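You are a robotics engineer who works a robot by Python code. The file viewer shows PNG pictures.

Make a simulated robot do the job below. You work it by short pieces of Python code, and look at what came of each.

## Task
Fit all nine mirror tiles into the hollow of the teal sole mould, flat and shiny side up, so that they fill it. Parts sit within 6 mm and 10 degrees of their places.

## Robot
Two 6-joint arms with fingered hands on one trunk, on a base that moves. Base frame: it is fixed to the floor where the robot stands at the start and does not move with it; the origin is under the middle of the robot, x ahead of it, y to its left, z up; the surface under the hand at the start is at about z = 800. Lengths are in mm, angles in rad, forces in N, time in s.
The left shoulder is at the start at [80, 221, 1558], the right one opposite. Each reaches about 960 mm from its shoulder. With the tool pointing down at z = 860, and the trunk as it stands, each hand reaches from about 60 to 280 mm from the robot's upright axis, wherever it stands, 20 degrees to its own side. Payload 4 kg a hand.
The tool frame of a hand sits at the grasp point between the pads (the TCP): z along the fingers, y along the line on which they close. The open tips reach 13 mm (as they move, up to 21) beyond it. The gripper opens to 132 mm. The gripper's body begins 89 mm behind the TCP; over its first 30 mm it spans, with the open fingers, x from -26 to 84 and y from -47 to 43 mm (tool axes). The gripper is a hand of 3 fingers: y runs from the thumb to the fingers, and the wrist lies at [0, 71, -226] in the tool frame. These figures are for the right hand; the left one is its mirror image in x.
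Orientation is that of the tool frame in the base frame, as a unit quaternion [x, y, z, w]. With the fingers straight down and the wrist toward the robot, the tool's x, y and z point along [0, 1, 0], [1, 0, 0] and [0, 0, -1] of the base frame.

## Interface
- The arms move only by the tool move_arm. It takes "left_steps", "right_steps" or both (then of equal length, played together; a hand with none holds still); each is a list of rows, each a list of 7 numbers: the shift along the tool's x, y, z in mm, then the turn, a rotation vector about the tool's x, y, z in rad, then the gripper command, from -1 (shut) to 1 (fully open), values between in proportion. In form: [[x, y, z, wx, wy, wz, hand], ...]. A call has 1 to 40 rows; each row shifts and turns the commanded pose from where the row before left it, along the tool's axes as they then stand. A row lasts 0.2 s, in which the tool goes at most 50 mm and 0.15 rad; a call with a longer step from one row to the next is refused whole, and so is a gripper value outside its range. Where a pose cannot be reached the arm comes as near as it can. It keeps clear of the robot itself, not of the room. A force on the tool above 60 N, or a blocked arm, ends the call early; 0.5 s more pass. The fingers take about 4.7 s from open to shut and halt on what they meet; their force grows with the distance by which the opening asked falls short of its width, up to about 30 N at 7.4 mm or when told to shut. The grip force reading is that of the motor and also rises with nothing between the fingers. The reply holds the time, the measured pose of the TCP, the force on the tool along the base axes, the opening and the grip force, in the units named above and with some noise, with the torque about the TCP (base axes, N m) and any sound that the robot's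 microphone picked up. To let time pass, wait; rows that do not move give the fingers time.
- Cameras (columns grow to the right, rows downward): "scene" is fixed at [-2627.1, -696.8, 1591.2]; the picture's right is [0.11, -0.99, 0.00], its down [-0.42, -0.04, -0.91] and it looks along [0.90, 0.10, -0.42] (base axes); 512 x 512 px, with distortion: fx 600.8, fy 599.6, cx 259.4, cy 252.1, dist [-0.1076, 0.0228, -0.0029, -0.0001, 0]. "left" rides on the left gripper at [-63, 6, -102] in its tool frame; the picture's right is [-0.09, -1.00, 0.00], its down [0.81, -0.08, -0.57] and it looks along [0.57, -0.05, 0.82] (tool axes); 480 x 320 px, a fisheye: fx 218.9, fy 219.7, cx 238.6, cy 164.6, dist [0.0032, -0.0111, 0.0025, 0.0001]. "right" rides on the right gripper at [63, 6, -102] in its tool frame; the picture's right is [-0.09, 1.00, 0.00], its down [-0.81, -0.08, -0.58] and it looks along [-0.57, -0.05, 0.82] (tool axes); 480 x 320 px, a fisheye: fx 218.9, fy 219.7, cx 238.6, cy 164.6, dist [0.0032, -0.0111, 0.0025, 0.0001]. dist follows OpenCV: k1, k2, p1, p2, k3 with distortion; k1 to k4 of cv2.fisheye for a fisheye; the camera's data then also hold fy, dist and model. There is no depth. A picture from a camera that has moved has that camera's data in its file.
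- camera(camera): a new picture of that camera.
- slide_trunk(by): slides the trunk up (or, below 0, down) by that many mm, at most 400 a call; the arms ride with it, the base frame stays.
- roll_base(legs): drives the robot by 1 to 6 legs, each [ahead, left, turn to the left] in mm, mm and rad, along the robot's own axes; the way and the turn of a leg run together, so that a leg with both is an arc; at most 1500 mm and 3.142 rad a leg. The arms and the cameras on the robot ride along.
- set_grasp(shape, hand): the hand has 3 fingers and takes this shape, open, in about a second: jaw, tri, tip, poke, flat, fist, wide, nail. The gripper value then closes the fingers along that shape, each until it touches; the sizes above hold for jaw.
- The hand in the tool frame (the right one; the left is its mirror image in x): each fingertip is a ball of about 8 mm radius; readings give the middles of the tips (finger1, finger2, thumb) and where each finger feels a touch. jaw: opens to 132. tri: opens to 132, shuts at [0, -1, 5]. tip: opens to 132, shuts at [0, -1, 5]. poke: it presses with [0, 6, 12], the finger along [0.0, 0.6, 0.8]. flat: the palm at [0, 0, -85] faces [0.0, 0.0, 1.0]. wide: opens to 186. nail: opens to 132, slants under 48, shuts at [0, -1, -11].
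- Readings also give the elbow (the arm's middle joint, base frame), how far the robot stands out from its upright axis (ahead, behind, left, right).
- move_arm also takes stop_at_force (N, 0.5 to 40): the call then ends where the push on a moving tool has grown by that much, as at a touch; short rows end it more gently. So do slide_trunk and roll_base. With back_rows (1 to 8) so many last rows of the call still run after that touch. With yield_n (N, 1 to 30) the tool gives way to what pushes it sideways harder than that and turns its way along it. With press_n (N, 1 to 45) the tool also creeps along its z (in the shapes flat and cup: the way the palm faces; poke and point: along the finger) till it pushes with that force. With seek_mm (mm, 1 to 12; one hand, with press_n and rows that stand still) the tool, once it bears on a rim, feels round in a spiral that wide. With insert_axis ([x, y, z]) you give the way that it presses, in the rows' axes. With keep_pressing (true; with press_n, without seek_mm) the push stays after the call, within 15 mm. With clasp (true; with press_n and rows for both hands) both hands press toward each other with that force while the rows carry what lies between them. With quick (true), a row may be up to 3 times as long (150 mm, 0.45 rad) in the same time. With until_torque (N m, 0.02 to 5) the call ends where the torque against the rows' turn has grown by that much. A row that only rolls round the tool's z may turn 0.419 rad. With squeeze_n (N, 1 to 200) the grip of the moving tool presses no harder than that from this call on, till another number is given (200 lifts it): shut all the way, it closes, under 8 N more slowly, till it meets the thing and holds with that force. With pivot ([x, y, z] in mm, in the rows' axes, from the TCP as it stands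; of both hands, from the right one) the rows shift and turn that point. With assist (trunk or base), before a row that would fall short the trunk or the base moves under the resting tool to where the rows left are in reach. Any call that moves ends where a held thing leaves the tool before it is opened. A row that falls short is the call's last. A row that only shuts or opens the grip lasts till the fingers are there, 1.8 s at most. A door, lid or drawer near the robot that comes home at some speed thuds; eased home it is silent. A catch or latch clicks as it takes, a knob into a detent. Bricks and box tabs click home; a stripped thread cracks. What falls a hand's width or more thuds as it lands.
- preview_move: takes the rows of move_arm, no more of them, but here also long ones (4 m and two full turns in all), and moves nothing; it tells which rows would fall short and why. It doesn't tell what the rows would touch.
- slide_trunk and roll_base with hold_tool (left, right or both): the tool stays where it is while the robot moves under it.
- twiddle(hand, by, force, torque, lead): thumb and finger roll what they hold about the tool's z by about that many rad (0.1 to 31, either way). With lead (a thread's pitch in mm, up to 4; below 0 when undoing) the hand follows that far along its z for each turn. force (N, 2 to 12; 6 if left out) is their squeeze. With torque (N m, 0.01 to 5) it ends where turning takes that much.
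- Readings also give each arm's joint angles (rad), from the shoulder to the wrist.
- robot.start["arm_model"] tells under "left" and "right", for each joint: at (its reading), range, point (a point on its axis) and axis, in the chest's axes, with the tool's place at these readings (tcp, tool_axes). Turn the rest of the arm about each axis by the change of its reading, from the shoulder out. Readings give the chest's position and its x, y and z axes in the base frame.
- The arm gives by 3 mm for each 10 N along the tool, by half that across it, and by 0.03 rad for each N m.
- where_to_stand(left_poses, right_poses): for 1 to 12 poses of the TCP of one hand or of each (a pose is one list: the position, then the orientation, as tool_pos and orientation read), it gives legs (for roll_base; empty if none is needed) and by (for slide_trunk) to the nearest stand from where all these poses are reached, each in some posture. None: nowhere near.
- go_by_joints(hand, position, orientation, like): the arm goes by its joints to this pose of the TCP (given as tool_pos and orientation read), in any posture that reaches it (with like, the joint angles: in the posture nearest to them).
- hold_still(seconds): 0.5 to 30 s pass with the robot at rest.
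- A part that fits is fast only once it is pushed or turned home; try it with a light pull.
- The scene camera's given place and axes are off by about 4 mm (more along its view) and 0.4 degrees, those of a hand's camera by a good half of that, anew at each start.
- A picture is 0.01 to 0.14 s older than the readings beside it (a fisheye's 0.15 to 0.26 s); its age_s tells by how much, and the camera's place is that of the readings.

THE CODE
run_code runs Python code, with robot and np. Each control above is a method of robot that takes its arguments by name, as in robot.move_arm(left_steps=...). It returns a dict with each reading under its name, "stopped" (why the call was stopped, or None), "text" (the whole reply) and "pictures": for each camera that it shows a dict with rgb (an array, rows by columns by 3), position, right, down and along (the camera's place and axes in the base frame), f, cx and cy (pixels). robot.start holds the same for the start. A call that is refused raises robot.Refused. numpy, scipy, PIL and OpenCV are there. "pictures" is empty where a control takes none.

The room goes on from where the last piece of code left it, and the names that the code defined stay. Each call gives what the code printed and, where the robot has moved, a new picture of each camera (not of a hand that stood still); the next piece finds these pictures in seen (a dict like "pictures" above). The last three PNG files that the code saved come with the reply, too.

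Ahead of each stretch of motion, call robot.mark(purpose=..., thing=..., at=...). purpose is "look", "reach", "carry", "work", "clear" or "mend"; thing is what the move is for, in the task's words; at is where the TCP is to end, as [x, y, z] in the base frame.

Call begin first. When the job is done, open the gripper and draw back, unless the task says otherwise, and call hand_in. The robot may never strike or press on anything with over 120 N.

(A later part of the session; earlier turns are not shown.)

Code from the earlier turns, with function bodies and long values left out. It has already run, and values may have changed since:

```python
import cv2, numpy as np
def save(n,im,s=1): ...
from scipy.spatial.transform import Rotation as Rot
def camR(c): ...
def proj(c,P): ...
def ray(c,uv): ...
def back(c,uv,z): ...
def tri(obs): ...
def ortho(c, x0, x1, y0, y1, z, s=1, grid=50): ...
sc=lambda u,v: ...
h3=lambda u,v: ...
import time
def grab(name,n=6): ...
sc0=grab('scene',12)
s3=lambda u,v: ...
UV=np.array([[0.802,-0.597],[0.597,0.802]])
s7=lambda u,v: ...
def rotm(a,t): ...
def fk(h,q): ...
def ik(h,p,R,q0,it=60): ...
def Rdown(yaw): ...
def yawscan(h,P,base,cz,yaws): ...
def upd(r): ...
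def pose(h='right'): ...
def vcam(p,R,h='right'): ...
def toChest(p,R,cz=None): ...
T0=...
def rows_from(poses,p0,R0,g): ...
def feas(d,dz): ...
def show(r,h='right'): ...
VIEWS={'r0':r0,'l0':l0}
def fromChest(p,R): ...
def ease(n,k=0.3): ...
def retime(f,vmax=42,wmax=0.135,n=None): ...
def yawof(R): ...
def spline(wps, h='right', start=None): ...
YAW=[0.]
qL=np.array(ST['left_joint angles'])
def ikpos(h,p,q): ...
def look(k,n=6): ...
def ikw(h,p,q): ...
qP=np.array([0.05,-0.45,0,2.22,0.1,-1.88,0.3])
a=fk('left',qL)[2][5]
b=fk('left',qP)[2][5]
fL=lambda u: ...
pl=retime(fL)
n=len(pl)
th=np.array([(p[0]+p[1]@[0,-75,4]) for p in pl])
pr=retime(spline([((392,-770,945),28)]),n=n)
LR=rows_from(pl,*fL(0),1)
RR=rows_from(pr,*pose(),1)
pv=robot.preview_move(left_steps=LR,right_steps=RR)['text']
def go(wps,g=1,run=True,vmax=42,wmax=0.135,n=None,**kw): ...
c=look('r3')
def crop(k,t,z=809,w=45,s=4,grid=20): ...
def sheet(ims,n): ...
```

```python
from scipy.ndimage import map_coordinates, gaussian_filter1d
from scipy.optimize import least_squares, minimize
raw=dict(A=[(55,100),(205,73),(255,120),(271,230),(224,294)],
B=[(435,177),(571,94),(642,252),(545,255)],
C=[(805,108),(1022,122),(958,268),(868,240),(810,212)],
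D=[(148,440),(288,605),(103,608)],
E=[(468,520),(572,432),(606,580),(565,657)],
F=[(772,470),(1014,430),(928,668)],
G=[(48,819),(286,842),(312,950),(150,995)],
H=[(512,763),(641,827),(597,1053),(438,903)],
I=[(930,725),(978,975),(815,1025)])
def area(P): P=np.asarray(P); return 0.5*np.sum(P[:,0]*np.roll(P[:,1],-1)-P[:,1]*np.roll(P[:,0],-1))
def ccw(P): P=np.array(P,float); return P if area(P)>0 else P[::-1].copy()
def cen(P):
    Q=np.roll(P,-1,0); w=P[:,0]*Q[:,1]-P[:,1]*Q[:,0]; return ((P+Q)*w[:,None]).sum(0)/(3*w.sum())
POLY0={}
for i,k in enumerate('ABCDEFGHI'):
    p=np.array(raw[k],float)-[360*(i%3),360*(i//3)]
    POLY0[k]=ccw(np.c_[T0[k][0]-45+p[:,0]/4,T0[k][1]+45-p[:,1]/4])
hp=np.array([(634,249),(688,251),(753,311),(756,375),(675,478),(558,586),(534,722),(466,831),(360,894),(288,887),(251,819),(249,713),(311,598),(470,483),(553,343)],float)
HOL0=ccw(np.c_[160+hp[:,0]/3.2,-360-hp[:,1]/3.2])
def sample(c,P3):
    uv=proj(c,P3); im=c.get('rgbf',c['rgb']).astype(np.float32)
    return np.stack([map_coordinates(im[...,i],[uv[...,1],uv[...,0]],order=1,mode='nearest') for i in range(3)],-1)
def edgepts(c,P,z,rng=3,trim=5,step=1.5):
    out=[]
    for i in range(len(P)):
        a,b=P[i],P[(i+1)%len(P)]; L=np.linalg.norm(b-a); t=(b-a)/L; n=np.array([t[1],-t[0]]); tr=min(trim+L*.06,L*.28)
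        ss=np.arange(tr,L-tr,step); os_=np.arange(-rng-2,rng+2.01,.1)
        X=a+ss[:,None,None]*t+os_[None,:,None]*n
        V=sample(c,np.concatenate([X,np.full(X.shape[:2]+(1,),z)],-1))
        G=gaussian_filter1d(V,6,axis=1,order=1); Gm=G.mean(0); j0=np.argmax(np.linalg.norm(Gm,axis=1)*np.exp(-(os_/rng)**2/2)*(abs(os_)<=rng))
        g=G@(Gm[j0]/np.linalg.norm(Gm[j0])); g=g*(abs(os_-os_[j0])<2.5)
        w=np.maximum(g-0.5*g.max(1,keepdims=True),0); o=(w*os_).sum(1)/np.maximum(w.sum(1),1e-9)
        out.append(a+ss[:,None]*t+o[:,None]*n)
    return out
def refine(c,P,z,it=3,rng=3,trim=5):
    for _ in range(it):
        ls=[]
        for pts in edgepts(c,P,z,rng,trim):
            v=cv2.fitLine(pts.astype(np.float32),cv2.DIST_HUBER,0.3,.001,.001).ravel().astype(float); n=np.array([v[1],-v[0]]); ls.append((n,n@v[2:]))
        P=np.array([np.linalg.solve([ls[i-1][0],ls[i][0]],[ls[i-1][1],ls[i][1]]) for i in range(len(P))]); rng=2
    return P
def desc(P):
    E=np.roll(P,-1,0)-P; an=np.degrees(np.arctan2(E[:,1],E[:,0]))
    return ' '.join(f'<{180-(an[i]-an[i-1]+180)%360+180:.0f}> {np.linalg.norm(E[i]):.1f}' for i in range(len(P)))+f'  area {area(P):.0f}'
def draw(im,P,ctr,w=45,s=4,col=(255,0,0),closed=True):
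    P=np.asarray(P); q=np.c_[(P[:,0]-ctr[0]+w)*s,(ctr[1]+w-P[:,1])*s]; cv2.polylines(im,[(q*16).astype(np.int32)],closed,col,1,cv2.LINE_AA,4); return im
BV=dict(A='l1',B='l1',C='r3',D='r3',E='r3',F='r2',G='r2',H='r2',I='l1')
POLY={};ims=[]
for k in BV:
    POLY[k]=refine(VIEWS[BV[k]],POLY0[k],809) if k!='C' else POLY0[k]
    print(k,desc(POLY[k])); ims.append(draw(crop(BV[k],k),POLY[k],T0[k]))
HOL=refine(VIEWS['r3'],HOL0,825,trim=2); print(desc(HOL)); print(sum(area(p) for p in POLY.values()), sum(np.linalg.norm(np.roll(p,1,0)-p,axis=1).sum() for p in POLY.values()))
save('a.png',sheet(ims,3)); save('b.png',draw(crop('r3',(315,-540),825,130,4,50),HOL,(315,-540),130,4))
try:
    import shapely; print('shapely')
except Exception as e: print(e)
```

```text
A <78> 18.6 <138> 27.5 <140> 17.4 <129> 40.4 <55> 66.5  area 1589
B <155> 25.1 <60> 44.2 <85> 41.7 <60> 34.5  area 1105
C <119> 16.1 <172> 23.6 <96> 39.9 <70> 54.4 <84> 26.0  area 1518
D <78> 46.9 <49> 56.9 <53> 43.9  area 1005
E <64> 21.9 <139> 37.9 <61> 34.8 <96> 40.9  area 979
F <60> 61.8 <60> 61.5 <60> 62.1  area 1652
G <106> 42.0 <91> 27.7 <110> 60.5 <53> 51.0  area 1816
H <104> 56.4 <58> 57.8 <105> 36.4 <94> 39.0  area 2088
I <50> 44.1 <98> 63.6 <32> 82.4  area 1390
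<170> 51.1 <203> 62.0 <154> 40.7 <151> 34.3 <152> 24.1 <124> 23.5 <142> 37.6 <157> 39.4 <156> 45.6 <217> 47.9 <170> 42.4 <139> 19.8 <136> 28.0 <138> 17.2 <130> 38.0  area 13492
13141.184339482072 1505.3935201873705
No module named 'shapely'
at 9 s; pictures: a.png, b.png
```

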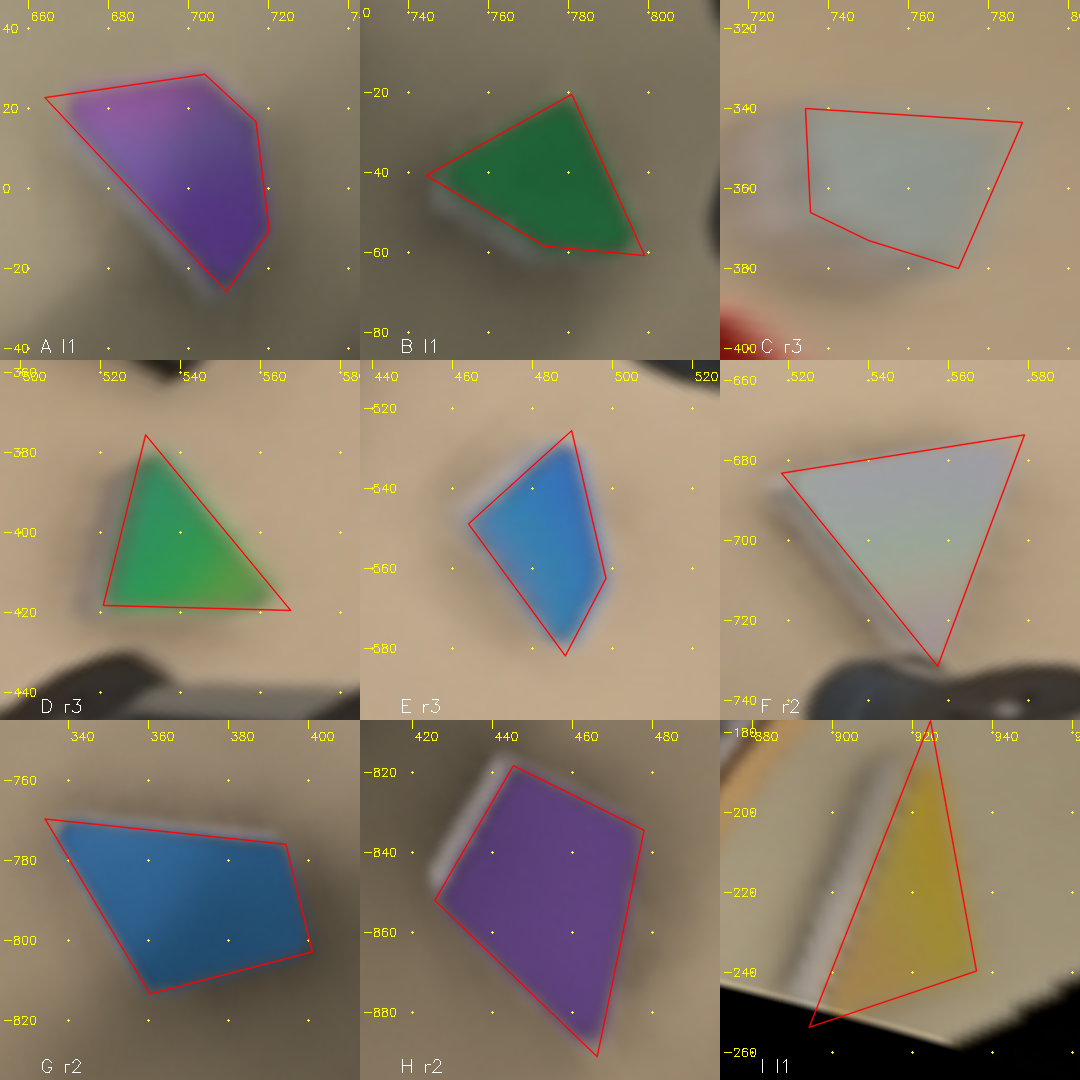

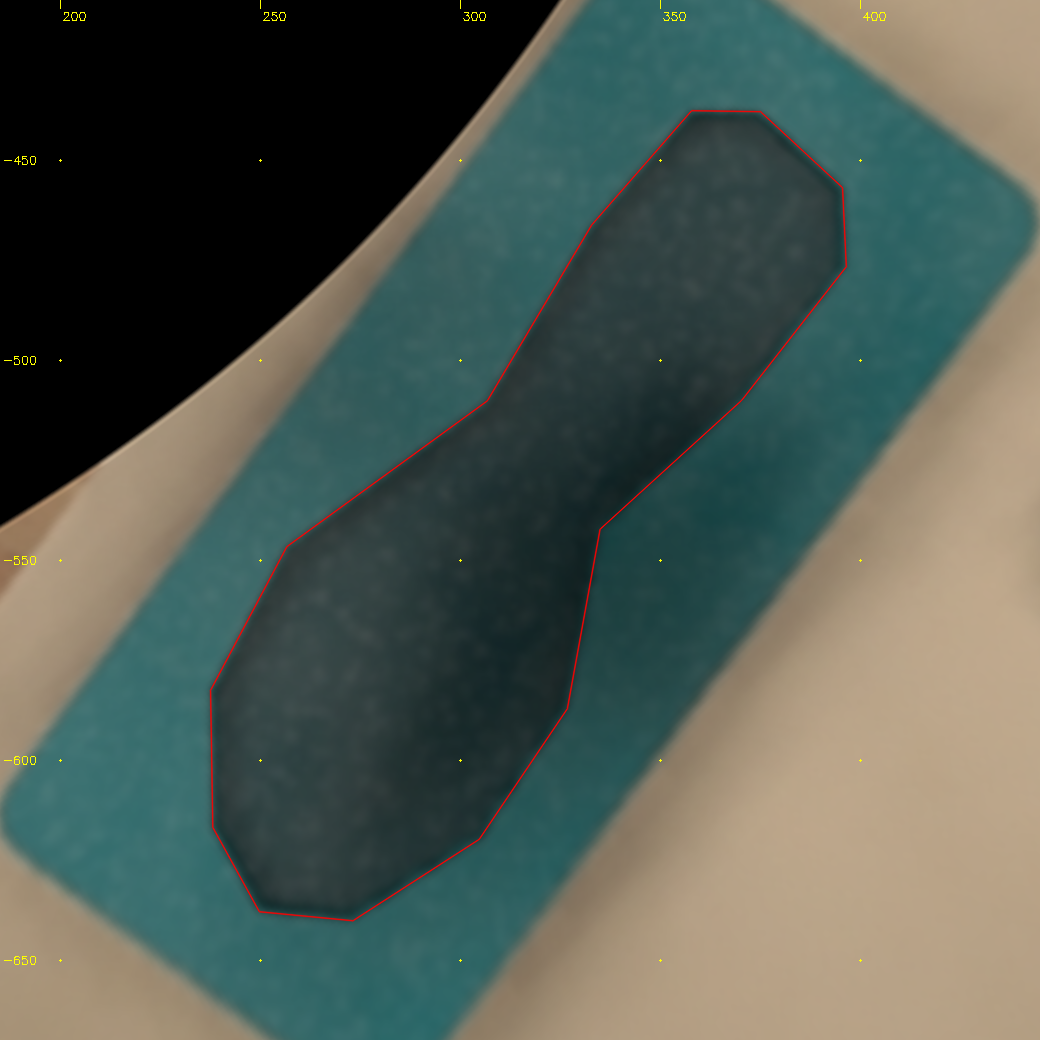

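```python
def ncc_shift(a,b):
    m=30
    r=cv2.matchTemplate(a.astype(np.float32),b[m:-m,m:-m].astype(np.float32),cv2.TM_CCOEFF_NORMED); _,v,_,l=cv2.minMaxLoc(r); return np.array([l[0]-m,-(l[1]-m)])/4,round(v,3)
def chroma(im):
    im=im.astype(np.float32)+3; return im/im.sum(-1,keepdims=True)
for a,b,t,zs,w in [('r3','r0',(262,-625),(810,815,820,825,830),40),('r3','r1',(262,-625),(810,815,820,825,830),40),('r0','r1',(262,-625),(810,815,820,825,830),40),('r2','r1','G',(805,809,813),40),('r2','r3','G',(805,809,813),35),('r2','r3','H',(805,809,813),45),('r3','r0','E',(805,809,813),30),('r2','r3','F',(805,809,813),35),('l1','l0','B',(805,809,813),30)]:
    print(a,b,t,(VIEWS[b]['position']-VIEWS[a]['position']).round())
    for z in zs: print('   ',z,*ncc_shift(chroma(crop(VIEWS[a],t,z,w,4,0)),chroma(crop(VIEWS[b],t,z,w,4,0))))
save('a.png',VIEWS['r3']['rgb'][0:150,90:370],5)
save('b.png',VIEWS['r0']['rgb'][0:150,190:420],6)
save('c.png',sc0['rgb'][130:160,255:325],20)
```

```text
r3 r0 (262, -625) [-71. -64. -13.]
    810 [-1.   -4.75] 0.977
    815 [ 0.5  -3.25] 0.975
    820 [ 2. -2.] 0.974
    825 [ 3.5  -0.75] 0.974
    830 [5.  0.5] 0.974
r3 r1 (262, -625) [  14. -114.  -13.]
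    810 [ 6.5 -7. ] 0.965
    815 [ 6.  -4.5] 0.965
    820 [ 5.5  -2.25] 0.966
    825 [5.   0.25] 0.967
    830 [4.75 2.5 ] 0.968
r0 r1 (262, -625) [ 85. -50.   0.]
    810 [ 7.5 -2.5] 0.982
    815 [ 5.5 -1.5] 0.982
    820 [ 3.5  -0.25] 0.982
    825 [1.5 1. ] 0.981
    830 [-0.5  2. ] 0.981
r2 r1 G [-61.  99.  -3.]
    805 [ 3.   -1.25] 0.994
    809 [ 4.   -2.75] 0.995
    813 [ 5.  -4.5] 0.995
r2 r3 G [-74. 213.  10.]
    805 [-2.75  2.  ] 0.978
    809 [-1.25 -1.5 ] 0.978
    813 [ 0.25 -4.75] 0.98
r2 r3 H [-74. 213.  10.]
    805 [-0.75  0.5 ] 0.983
    809 [ 0.25 -2.5 ] 0.984
    813 [ 1.5  -5.75] 0.986
r3 r0 E [-71. -64. -13.]
    805 [-2.5  -4.25] 0.996
    809 [-1.25 -3.25] 0.996
    813 [ 0.25 -2.25] 0.995
r2 r3 F [-74. 213.  10.]
    805 [-0.5  1. ] 0.939
    809 [ 1. -2.] 0.938
    813 [ 2.  -4.5] 0.948
l1 l0 B [-88.  51.  -1.]
    805 [-3.75  4.  ] 0.997
    809 [-2.25  3.25] 0.997
    813 [-1.   2.5] 0.997
at 9 s; pictures: a.png, b.png, c.png
```

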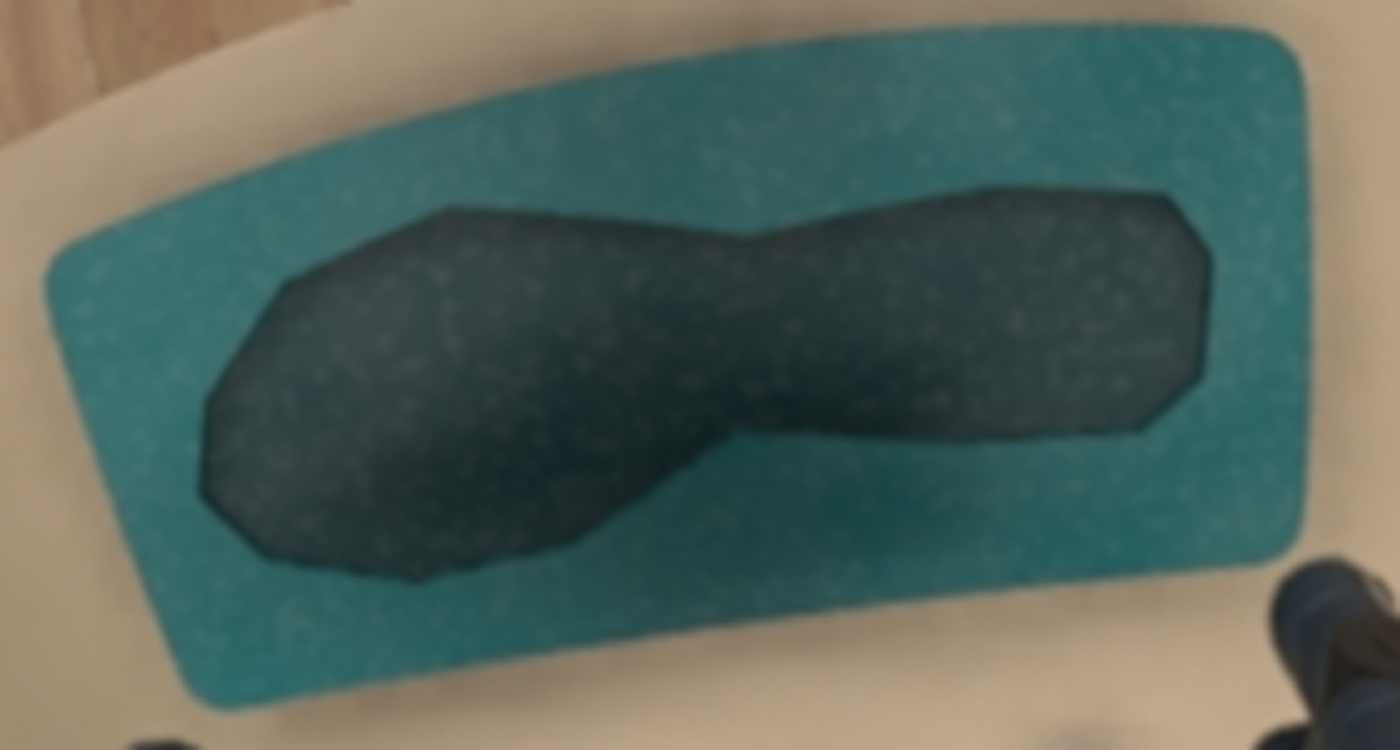

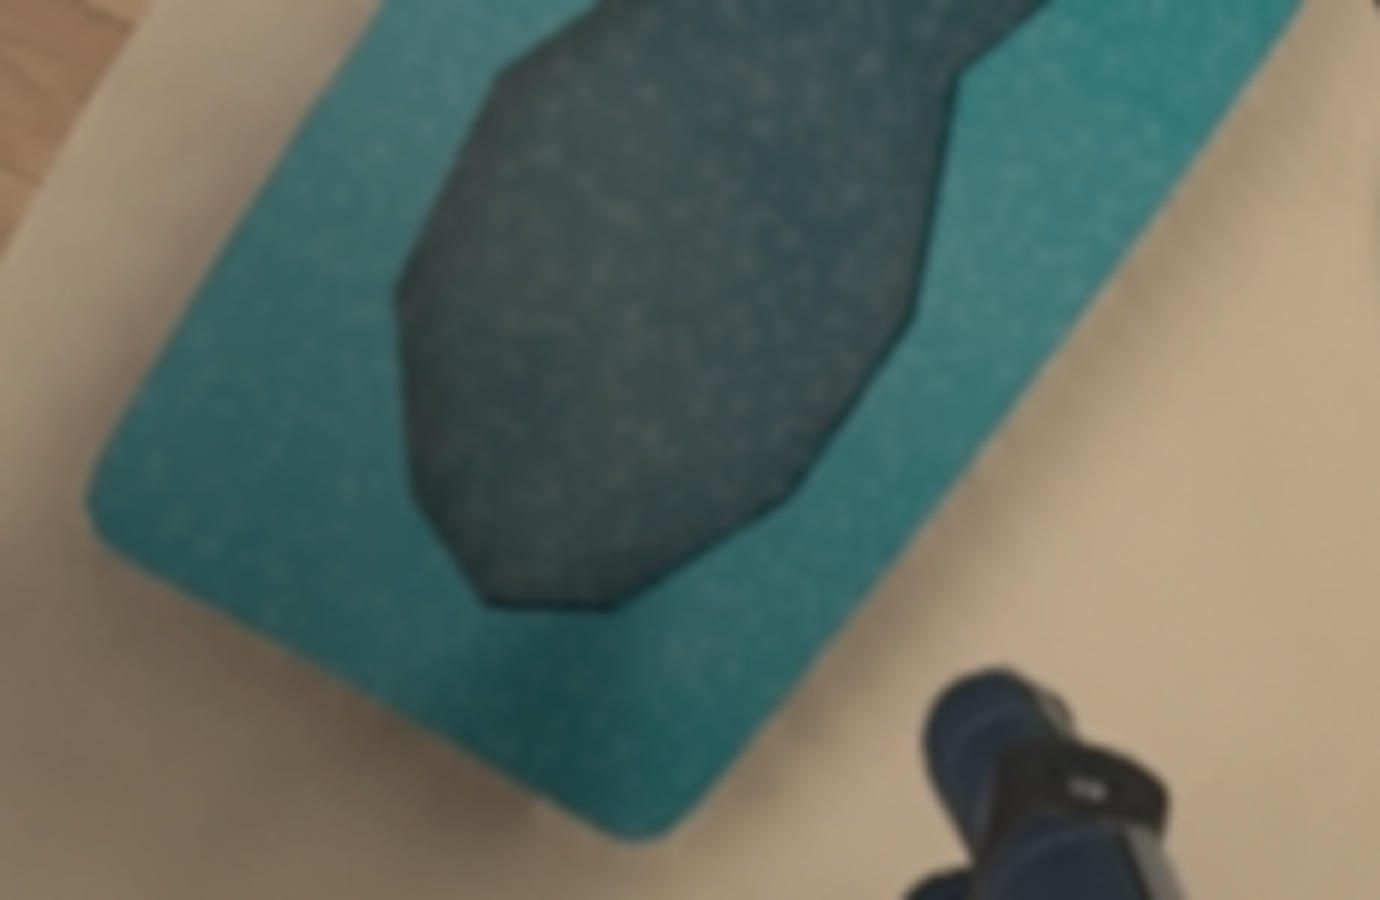

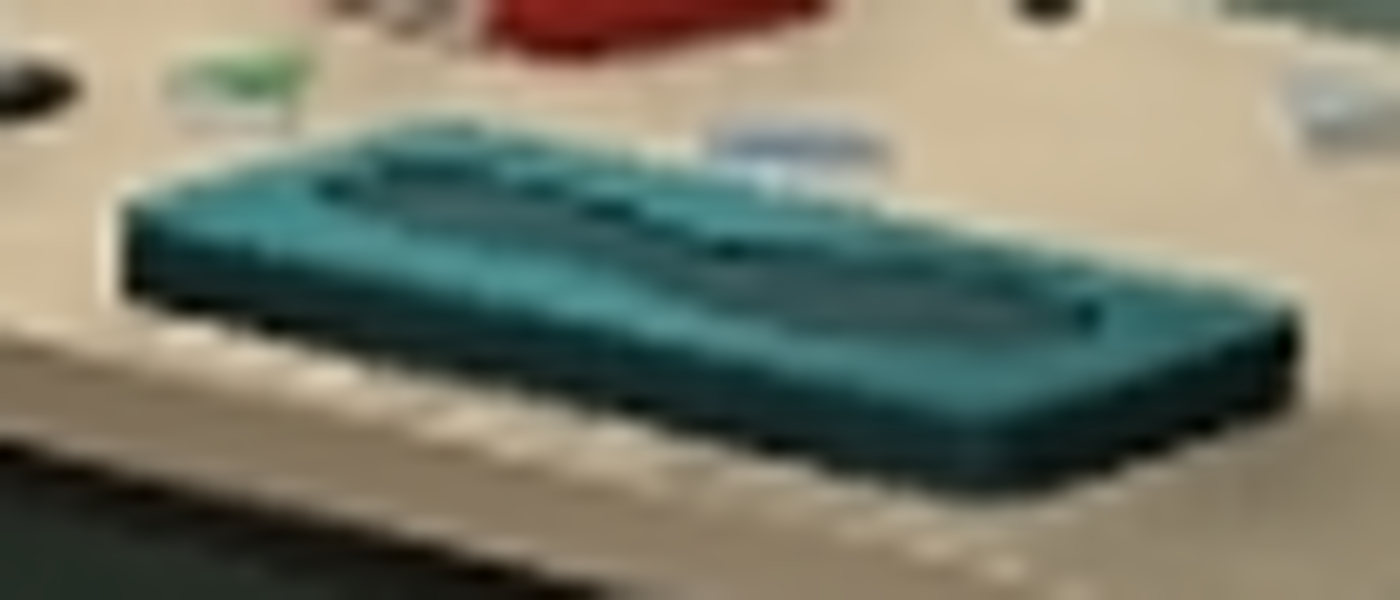

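```python
def offset(P,d):
    E=np.roll(P,-1,0)-P; N=np.c_[E[:,1],-E[:,0]]/np.linalg.norm(E,axis=1)[:,None]; b=(N*P).sum(1)+d
    return np.array([np.linalg.solve([N[i-1],N[i]],[b[i-1],b[i]]) for i in range(len(P))])
def R2(a): return np.array([[np.cos(a),-np.sin(a)],[np.sin(a),np.cos(a)]])
def place(P,x): return (P-cen(P))@R2(x[2]).T+x[:2]
org=np.array([200,-680.]); W,Hh=240,280
def ras(P,s=1):
    m=np.zeros((Hh*s,W*s),np.uint8); cv2.fillPoly(m,[((P-org)*s*16).round().astype(np.int32)],1,8,4); return m
free=ras(offset(HOL,1.0)).astype(np.float32)
angs=np.radians(np.arange(0,360,3))
TM={}
for k in POLY:
    TM[k]=[]
    for a in angs:
        m=np.zeros((101,101),np.uint8); cv2.fillPoly(m,[((place(offset(POLY[k],-1.0),np.array([50,50,a])))*16).round().astype(np.int32)],1,8,4)
        ring=cv2.dilate(m,cv2.getStructuringElement(2,(9,9)))-m
        TM[k].append((m.astype(np.float32),(m*3.-ring*1.).astype(np.float32)))
def cands(fr,k,n=6):
    occ=1-fr; out=[]
    for i,(m,t) in enumerate(TM[k]):
        r=cv2.matchTemplate(occ,t,cv2.TM_CCORR)
        for _ in range(2):
            v,_,l,_=cv2.minMaxLoc(r); out.append((v,i,l)); r[max(0,l[1]-12):l[1]+12,max(0,l[0]-12):l[0]+12]=1e9
    out.sort(); res=[]
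    for v,i,l in out:
        if all(min((i-j)%120,(j-i)%120)>5 or np.hypot(l[0]-m[0],l[1]-m[1])>10 for _,j,m in res): res.append((v,i,l))
        if len(res)>=n: break
    return res
t=time.time(); beam=[(0,free,{})]
for k,n,bw in [('A',1,1),('E',3,3),('B',3,3),('H',12,24),('G',6,24),('F',4,20),('I',4,12),('D',3,8),('C',2,6)]:
    nb=[]
    for s,fr,sol in beam:
        for v,i,l in cands(fr,k,n):
            f2=fr.copy(); f2[l[1]:l[1]+101,l[0]:l[0]+101]*=1-TM[k][i][0]
            nb.append((s+v,f2,{**sol,k:np.array([l[0]+50+org[0],l[1]+50+org[1],angs[i]])}))
    nb.sort(key=lambda x:x[0]); beam=nb[:bw]
print(time.time()-t,[round(b[0]) for b in beam])
def drawsol(sol,PP=None,HH=None,s=2):
    PP=PP or POLY; im=np.full((240*s,240*s,3),255,np.uint8); ctr=(315,-540); draw(im,HOL if HH is None else HH,ctr,120,s,(0,0,0))
    for k,x in sol.items():
        draw(im,place(PP[k],x),ctr,120,s,(255,0,0)); cv2.putText(im,k,(int((x[0]-195)*s-5),int((-420-x[1])*s+5)),0,.6,(0,0,255))
    return im
save('a.png',sheet([drawsol(b[2]) for b in beam],3))
```

```text
6.96694278717041 [-3161, -3148, -3146, -3146, -3133, -3133]
at 9 s; pictures: a.png
```

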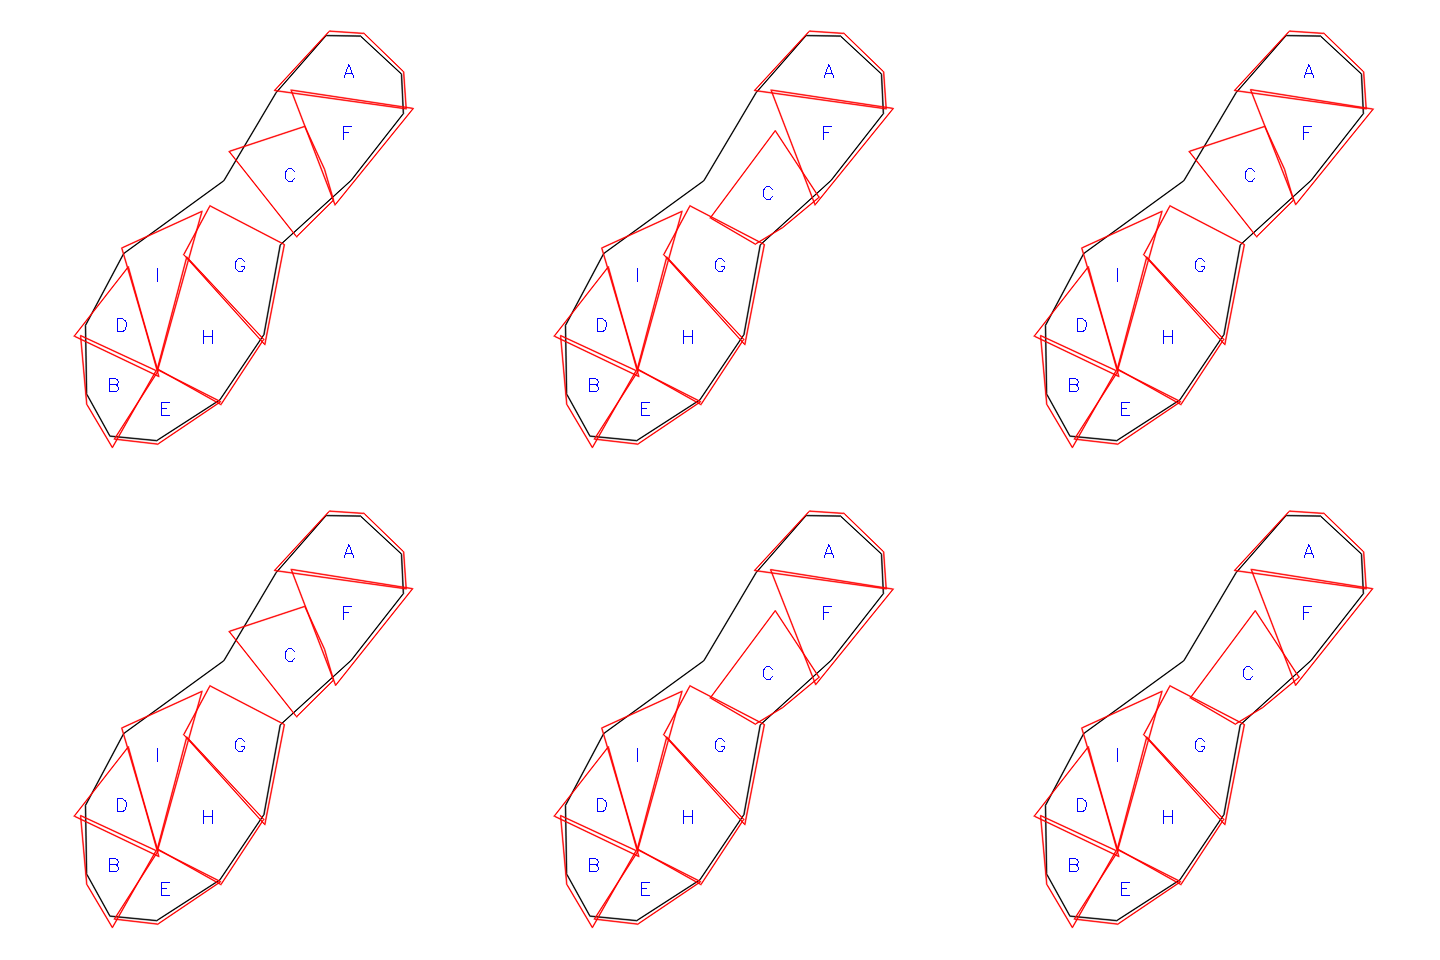

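```python
POLY['F']=refine(VIEWS['r2'],ccw([(518,-684),(557,-731),(578,-676),(560,-676)]),809,trim=3)
POLY['C']=ccw([(735,-366),(772.5,-380),(789,-343),(733,-338)])
for k in 'ABI':
    c=VIEWS['l1']; POLY[k]=c['position'][:2]+(refine(c,POLY0[k],809)-c['position'][:2])*0.972
for k in POLY: print(k,desc(POLY[k]),POLY[k][0].round())
def slots(V):
    m=V[3]+(V[7]-V[3])*0.545; m2=V[3]+(V[7]-V[3])*0.525; n=V[2]+(V[9]-V[2])*0.39; w=V[9]+(V[10]-V[9])*0.6
    return {k:np.array(v) for k,v in dict(A=[V[11],V[12],V[13],V[14],V[0]],B=[V[3],V[4],V[5],m],E=[V[5],V[6],V[7],m],C=[V[2],V[3],m2,n],H=[m2,V[7],V[8],n],D=[V[8],V[9],n],I=[V[9],V[1],V[2]],G=[V[0],V[1],V[9],w],F=[V[0],w,V[10],V[11]]).items()}
SL=slots(HOL)
def rigid(P,Q):
    a,b=P.mean(0),Q.mean(0); Hm=(P-a).T@(Q-b); th=np.arctan2(Hm[0,1]-Hm[1,0],Hm[0,0]+Hm[1,1]); return th,b-R2(th)@a
SOL={}
for k in SL:
    best=None
    for s in range(len(SL[k])):
        P=np.roll(POLY[k],-s,0); th,t=rigid(P,SL[k]); e=np.sqrt(np.mean(np.sum((P@R2(th).T+t-SL[k])**2,1)))
        if best is None or e<best[0]: best=(e,P,th,t)
    e,P,th,t=best; POLY[k]=P; SOL[k]=np.r_[R2(th)@cen(P)+t,th]
    print(k,'rms %.1f rot %.0f'%(e,np.degrees(th)),'\n  ',desc(P),'\n  ',desc(SL[k]))
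save('a.png',drawsol(SOL,s=4))
```

```text
A <78> 18.1 <138> 26.7 <140> 16.9 <129> 39.3 <55> 64.6  area 1501 [708. -30.]
B <155> 24.4 <60> 43.0 <85> 40.5 <60> 33.5  area 1044 [771. -62.]
C <115> 40.0 <94> 40.5 <71> 56.2 <81> 28.1  area 1588 [ 735. -366.]
D <78> 46.9 <49> 56.9 <53> 43.9  area 1005 [ 521. -418.]
E <64> 21.9 <139> 37.9 <61> 34.8 <96> 40.9  area 979 [ 488. -582.]
F <61> 61.7 <60> 59.6 <69> 14.3 <171> 46.3  area 1641 [ 518. -683.]
G <106> 42.0 <91> 27.7 <110> 60.5 <53> 51.0  area 1816 [ 360. -813.]
H <104> 56.4 <58> 57.8 <105> 36.4 <94> 39.0  area 2088 [ 426. -852.]
I <50> 42.9 <98> 61.9 <32> 80.1  area 1313 [ 888. -252.]
A rms 1.0 rot 39 
   <78> 18.1 <138> 26.7 <140> 16.9 <129> 39.3 <55> 64.6  area 1501 
   <78> 19.8 <136> 28.0 <138> 17.2 <130> 38.0 <58> 64.5  area 1565
B rms 0.6 rot -58 
   <60> 33.5 <155> 24.4 <60> 43.0 <85> 40.5  area 1044 
   <60> 34.3 <152> 24.1 <64> 42.7 <84> 41.9  area 1083
E rms 0.8 rot -70 
   <64> 21.9 <139> 37.9 <61> 34.8 <96> 40.9  area 979 
   <61> 23.5 <142> 37.6 <62> 34.9 <96> 42.7  area 1016
C rms 1.8 rot -97 
   <115> 40.0 <94> 40.5 <71> 56.2 <81> 28.1  area 1588 
   <121> 40.7 <91> 40.3 <75> 58.9 <73> 30.6  area 1680
H rms 0.6 rot 177 
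   <105> 36.4 <94> 39.0 <104> 56.4 <58> 57.8  area 2088 
   <105> 36.5 <95> 39.4 <103> 57.9 <57> 58.9  area 2150
D rms 0.8 rot -176 
   <53> 43.9 <78> 46.9 <49> 56.9  area 1005 
   <53> 45.6 <77> 47.8 <50> 57.9  area 1060
I rms 0.8 rot 115 
   <50> 42.9 <98> 61.9 <32> 80.1  area 1313 
   <52> 42.7 <95> 62.0 <33> 78.4  area 1318
G rms 0.6 rot -62 
   <53> 51.0 <106> 42.0 <91> 27.7 <110> 60.5  area 1816 
   <53> 51.1 <108> 42.7 <89> 28.7 <110> 61.3  area 1867
F rms 2.2 rot -137 
   <60> 59.6 <69> 14.3 <171> 46.3 <61> 61.7  area 1641 
   <58> 61.3 <70> 19.2 <170> 42.4 <61> 64.5  area 1752
at 9 s; pictures: a.png
```

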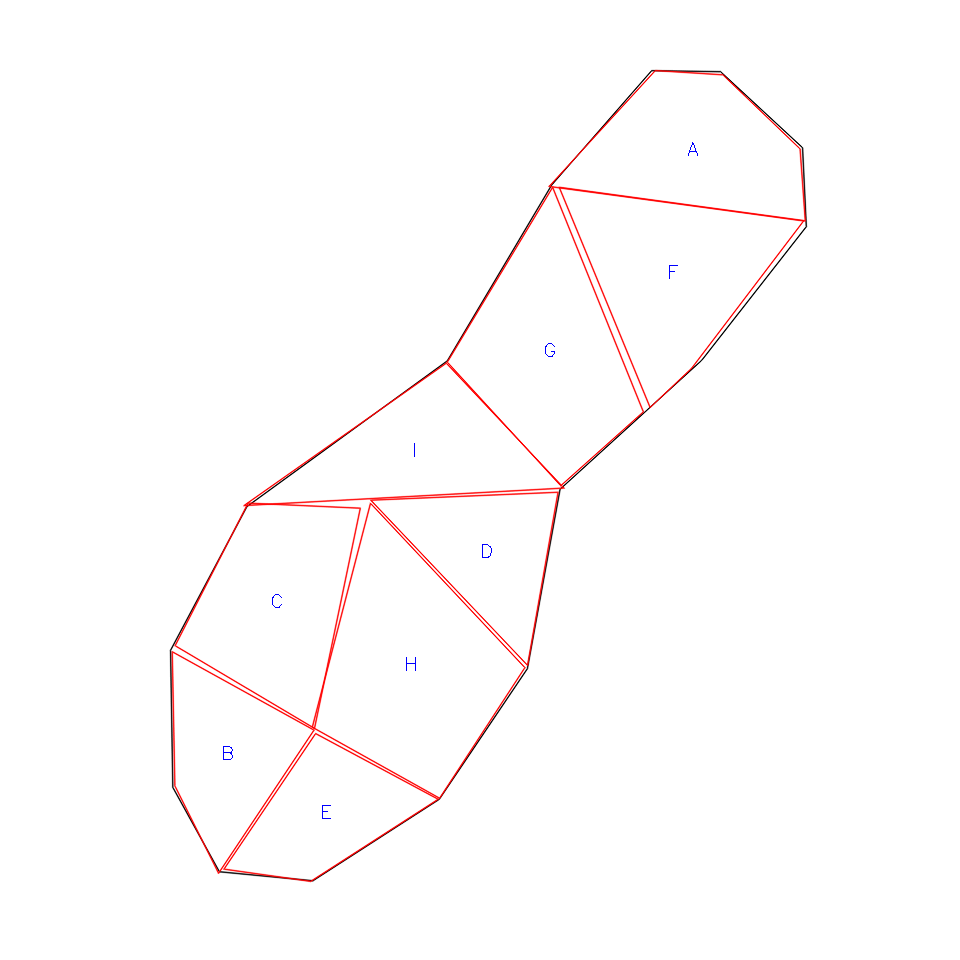

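```python
def edgepix(c,a,b,lo=-4,hi=4,trim=3):
    # pixels near the 3D edge a-b ; d>0 is to the right of a->b seen from above (outside of a ccw polygon)
    a=np.array(a,float);b=np.array(b,float); t=np.linspace(0,1,25); uv=proj(c,a+t[:,None]*(b-a)); m=max(abs(lo),abs(hi))+1
    x0,y0=np.maximum(np.floor(uv.min(0)-m),0).astype(int); x1,y1=np.minimum(np.ceil(uv.max(0)+m),[479,319]).astype(int)
    if x1<=x0 or y1<=y0: return None
    X,Y=np.meshgrid(np.arange(x0,x1+1),np.arange(y0,y1+1)); px=np.c_[X.ravel(),Y.ravel()]
    T=np.gradient(uv,axis=0); sl=np.linalg.norm(T,axis=1); T/=sl[:,None]; S_=np.r_[0,np.cumsum(np.linalg.norm(np.diff(uv,axis=0),axis=1))]
    j=np.argmin(((px[:,None]-uv[None])**2).sum(-1),1); r=px-uv[j]; s=S_[j]+(r*T[j]).sum(1); d=-r[:,0]*T[j,1]+r[:,1]*T[j,0]
    tr=trim if np.ndim(trim) else (trim,trim)
    ok=(s>tr[0])&(s<S_[-1]-tr[1])&(d>lo)&(d<hi)
    return px[ok],s[ok],d[ok],uv,S_,T
def plotprof(c,a,b,lo=-8,hi=10):
    px,s,d,*_=edgepix(c,a,b,lo,hi,7); V=c['rgbf'][px[:,1],px[:,0]]; im=np.full((300,360,3),255,np.uint8)
    for x in range(lo,hi): cv2.line(im,((x-lo)*20,0),((x-lo)*20,300),(0,0,0) if x==0 else (220,220,220))
    for i,col in enumerate([(255,0,0),(0,160,0),(0,0,255)]):
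        for dd,v in zip(d,V[:,i]): cv2.circle(im,(int((dd-lo)*20),int(299-v*1.4)),1,col,-1)
    return im
ims=[]
for k,t,i,z in [('r2','G',3,809),('r2','G',0,809),('r2','H',2,809),('r2','H',1,809),('r1','G',2,809),('r1','G',0,809),('r3','E',1,809),('r3','E',2,809)]:
    P=POLY[t]; ims.append(plotprof(VIEWS[k],[*P[i],z],[*P[(i+1)%len(P)],z]))
for i in (0,2,10,12): ims.append(plotprof(VIEWS['r3'],[*HOL[i],825],[*HOL[i+1],825]))
save('a.png',sheet(ims,4))
```

```text
at 9 s; pictures: a.png
```

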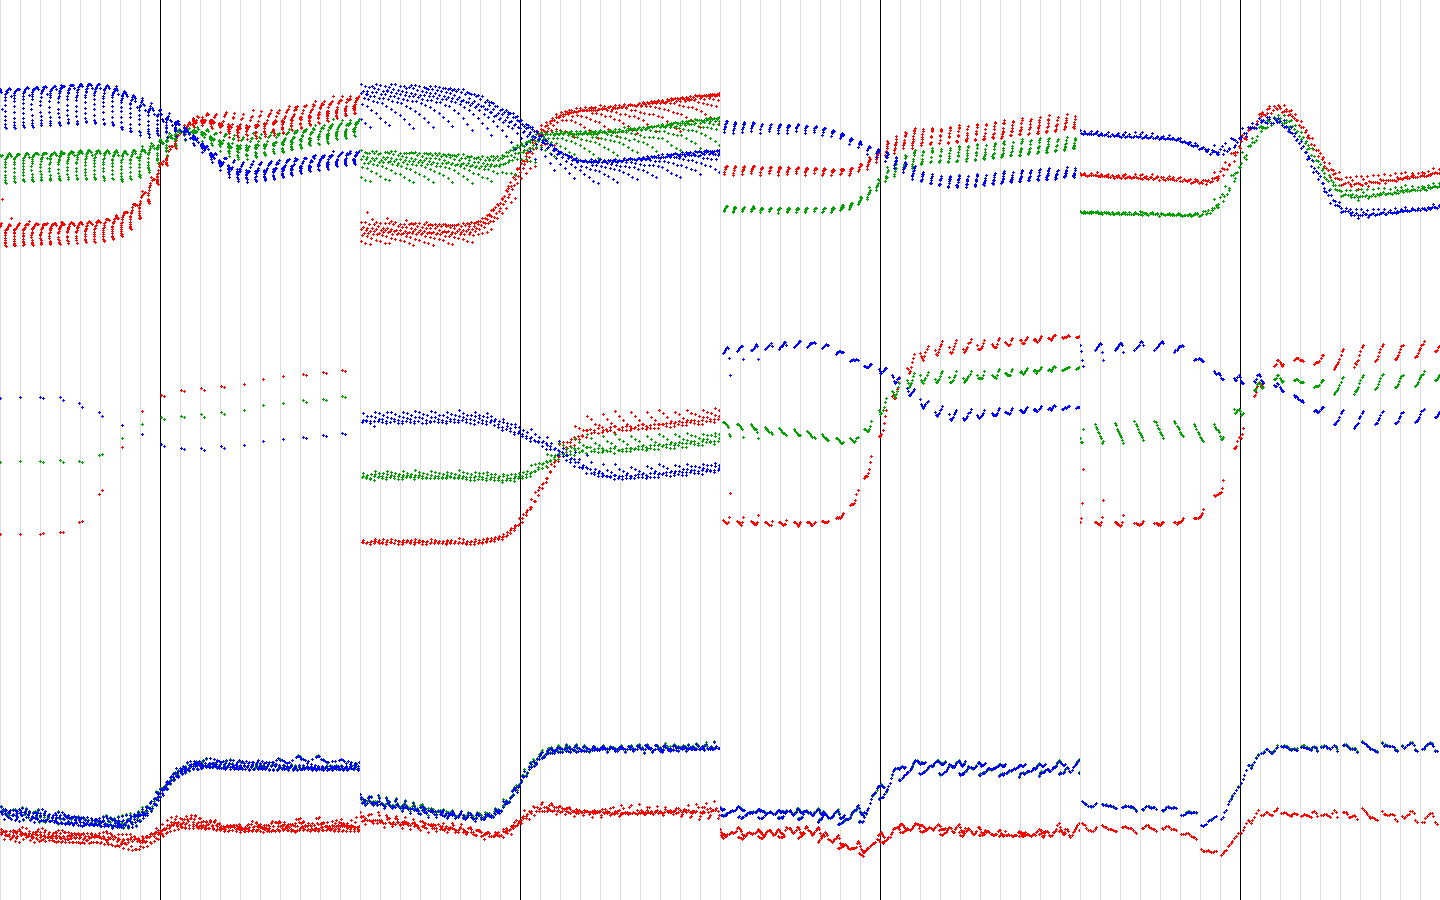

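```python
FM=np.zeros((320,480),np.uint8)
cv2.circle(FM,(239,165),232,1,-1); FM[:3]=0; FM[300:]=0
OPENM=FM.copy()
cv2.fillPoly(OPENM,[np.array([(104,146),(140,144),(142,240),(175,320),(90,320),(78,205)]),np.array([(338,108),(372,106),(410,160),(395,320),(305,320),(334,215),(334,150)])],0)
def inmask(c,uv):
    m=c.get('mask',OPENM); u=np.clip(np.round(uv[...,0]).astype(int),0,479); v=np.clip(np.round(uv[...,1]).astype(int),0,319); return m[v,u]>0
def corr(c,x):
    # x: shift (camera axes), rotvec (camera axes)
    d=dict(c); R=camR(c); d['position']=c['position']+R.T@x[:3]; d['right'],d['down'],d['along']=Rot.from_rotvec(x[3:]).as_matrix().T@R; return d
def measure(c,P,z,rng=3,trim=3,edges=None,step=1.5):
    out=[]
    for i,pts in enumerate(edgepts(c,P,z,rng,trim,step)):
        if edges is not None and i not in edges: continue
        uv=proj(c,np.c_[pts,np.full(len(pts),z)]); ok=inmask(c,uv)
        if ok.sum()>=5: out.append((i,uv[ok]))
    return out
def lineres(c,a,b,uv):
    n=np.cross(a-c['position'],b-c['position']); n/=np.linalg.norm(n); return ray(c,uv)@n*219
OUT=refine(VIEWS['r3'],ccw([(349,-389),(448,-466),(280,-690),(181,-614)]),825,trim=10); print(desc(OUT))
def tablepoly(): 
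    c=VIEWS['r3']; a=back(c,[(46,57),(154,255)],800)[:,:2]; return ccw([a[0],a[1],a[1]+UV[1]*600,a[0]+UV[1]*600])
OBJ={'hol':[HOL.copy(),'m'],'out':[OUT.copy(),'m'],**{k:[POLY[k].copy(),'t'] for k in 'EGH'}}
ZZ={'m':825.,'t':809.}
SEE={'r0':['hol','out','E'],'r1':['hol','out','G'],'r2':['G','H'],'r3':['hol','out','E','G','H']}
CAM={k:VIEWS[k] for k in SEE}
for k,s in (('r0',(2,-1.5,0)),('r1',(4.5,0,0))): CAM[k]=dict(CAM[k],position=CAM[k]['position']+s)
def BA(rng,ps=1.0,rs=0.002):
    M=[(v,o,i,uv) for v in SEE for o in SEE[v] for i,uv in measure(CAM[v],OBJ[o][0],ZZ[OBJ[o][1]],rng,10 if o=='out' else 3,step=3 if o=='out' else 1.5)]
    vs=list(SEE); os_=list(OBJ)
    x0=np.r_[np.zeros(6+6*len(vs)),ZZ['m'],ZZ['t'],np.concatenate([OBJ[o][0].ravel() for o in os_])]
    def un(x):
        cams={v:corr(corr(VIEWS[v],x[:6]),x[6+6*i:12+6*i]) for i,v in enumerate(vs)}; j=6+6*len(vs); z={'m':x[j],'t':x[j+1]}; j+=2; ob={}
        for o in os_: n=OBJ[o][0].size; ob[o]=x[j:j+n].reshape(-1,2); j+=n
        return cams,z,ob
    def f(x):
        cams,z,ob=un(x); r=[x[:3]/2.5,x[3:6]/.004,(x[6:6+6*len(vs)].reshape(-1,6)/[ps,ps,ps,rs,rs,rs]).ravel()]
        for v,o,i,uv in M:
            P=ob[o]; zz=z[OBJ[o][1]]; e=lineres(cams[v],np.r_[P[i],zz],np.r_[P[(i+1)%len(P)],zz],uv); e=np.sign(e)*np.sqrt(np.log1p((e/.3)**2))*.3; r.append(e/.12*np.sqrt(3/len(uv)))
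        return np.concatenate(r)
    s=least_squares(f,x0,x_scale='jac',max_nfev=25); cams,z,ob=un(s.x); cov=np.linalg.pinv(s.jac.T@s.jac); j=6+6*len(vs)
    CAM.update(cams); ZZ.update(z)
    for o in ob: OBJ[o][0]=ob[o]
    print('cost',round(s.cost),len(M),'he',s.x[:6].round(4),z,'sd',np.sqrt(np.diag(cov)[j:j+2]).round(2),'sd diff',np.sqrt(cov[j,j]+cov[j+1,j+1]-2*cov[j,j+1]).round(2)); print(s.x[6:j].reshape(-1,6).round(4))
    return s.x[:6]
np.set_printoptions(suppress=True,linewidth=160)
for rng in (4,2.5,2): HEC=BA(rng)
for o in OBJ: print(o,desc(OBJ[o][0]))
```

```text
<90> 126.5 <90> 283.3 <90> 126.8 <90> 284.4  area 35947
cost 75 65 he [ 3.1142 -2.393  -1.6571 -0.0021  0.002   0.0025] {'m': np.float64(825.4705699299324), 't': np.float64(811.0656830154282)} sd [2.9  2.94] sd diff 0.69
[[-0.7917 -0.3518  0.7882 -0.0014 -0.      0.0002]
 [ 1.8051  0.0387  0.7712  0.0003  0.0005 -0.0001]
 [-0.3572 -1.2387  0.158   0.0007 -0.0004 -0.0002]
 [-0.1582  1.1683 -1.9823 -0.0002  0.0005  0.0007]]
cost 141 64 he [ 1.1993 -0.6312 -1.2857 -0.0013  0.0016  0.0024] {'m': np.float64(826.0314278815166), 't': np.float64(811.5775174756487)} sd [2.81 2.88] sd diff 0.68
[[ 0.1196 -0.1341  0.9831 -0.0019 -0.0001 -0.0004]
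 [ 2.5436  0.2326  1.1195  0.      0.0007  0.0001]
 [-0.2894 -1.5976  0.163   0.0012 -0.0005 -0.0003]
 [-0.3636  0.0452 -2.6561 -0.001   0.0005  0.0013]]
cost 103 63 he [ 3.2212 -2.5594 -1.7755 -0.0029  0.0018  0.0024] {'m': np.float64(825.5066146252602), 't': np.float64(811.1415787447661)} sd [2.9  2.94] sd diff 0.69
[[-0.7635 -0.3285  0.7338 -0.0013  0.0001 -0.0002]
 [ 1.8219  0.0415  0.7828  0.0004  0.0003 -0.0002]
 [-0.3628 -1.2232  0.1499  0.0008 -0.0004 -0.0002]
 [-0.1806  1.1005 -1.9508 -0.0006  0.0004  0.0011]]
hol <169> 51.9 <203> 62.9 <154> 40.1 <151> 34.7 <151> 24.4 <124> 23.5 <143> 38.0 <156> 39.6 <157> 45.2 <216> 50.8 <171> 407.2 <302> 1988.1 <350> 1887.6 <33> 14.8 <217> 48.6  area -290795
out <90> 127.1 <90> 285.8 <90> 128.1 <90> 286.2  area 36488
E <65> 21.7 <138> 37.9 <62> 34.7 <95> 41.3  area 989
G <53> 50.2 <106> 41.2 <91> 27.5 <109> 59.6  area 1767
H <105> 36.1 <93> 38.8 <104> 55.7 <58> 57.3  area 2048
at 9 s; pictures: none, as the robot has not moved
```

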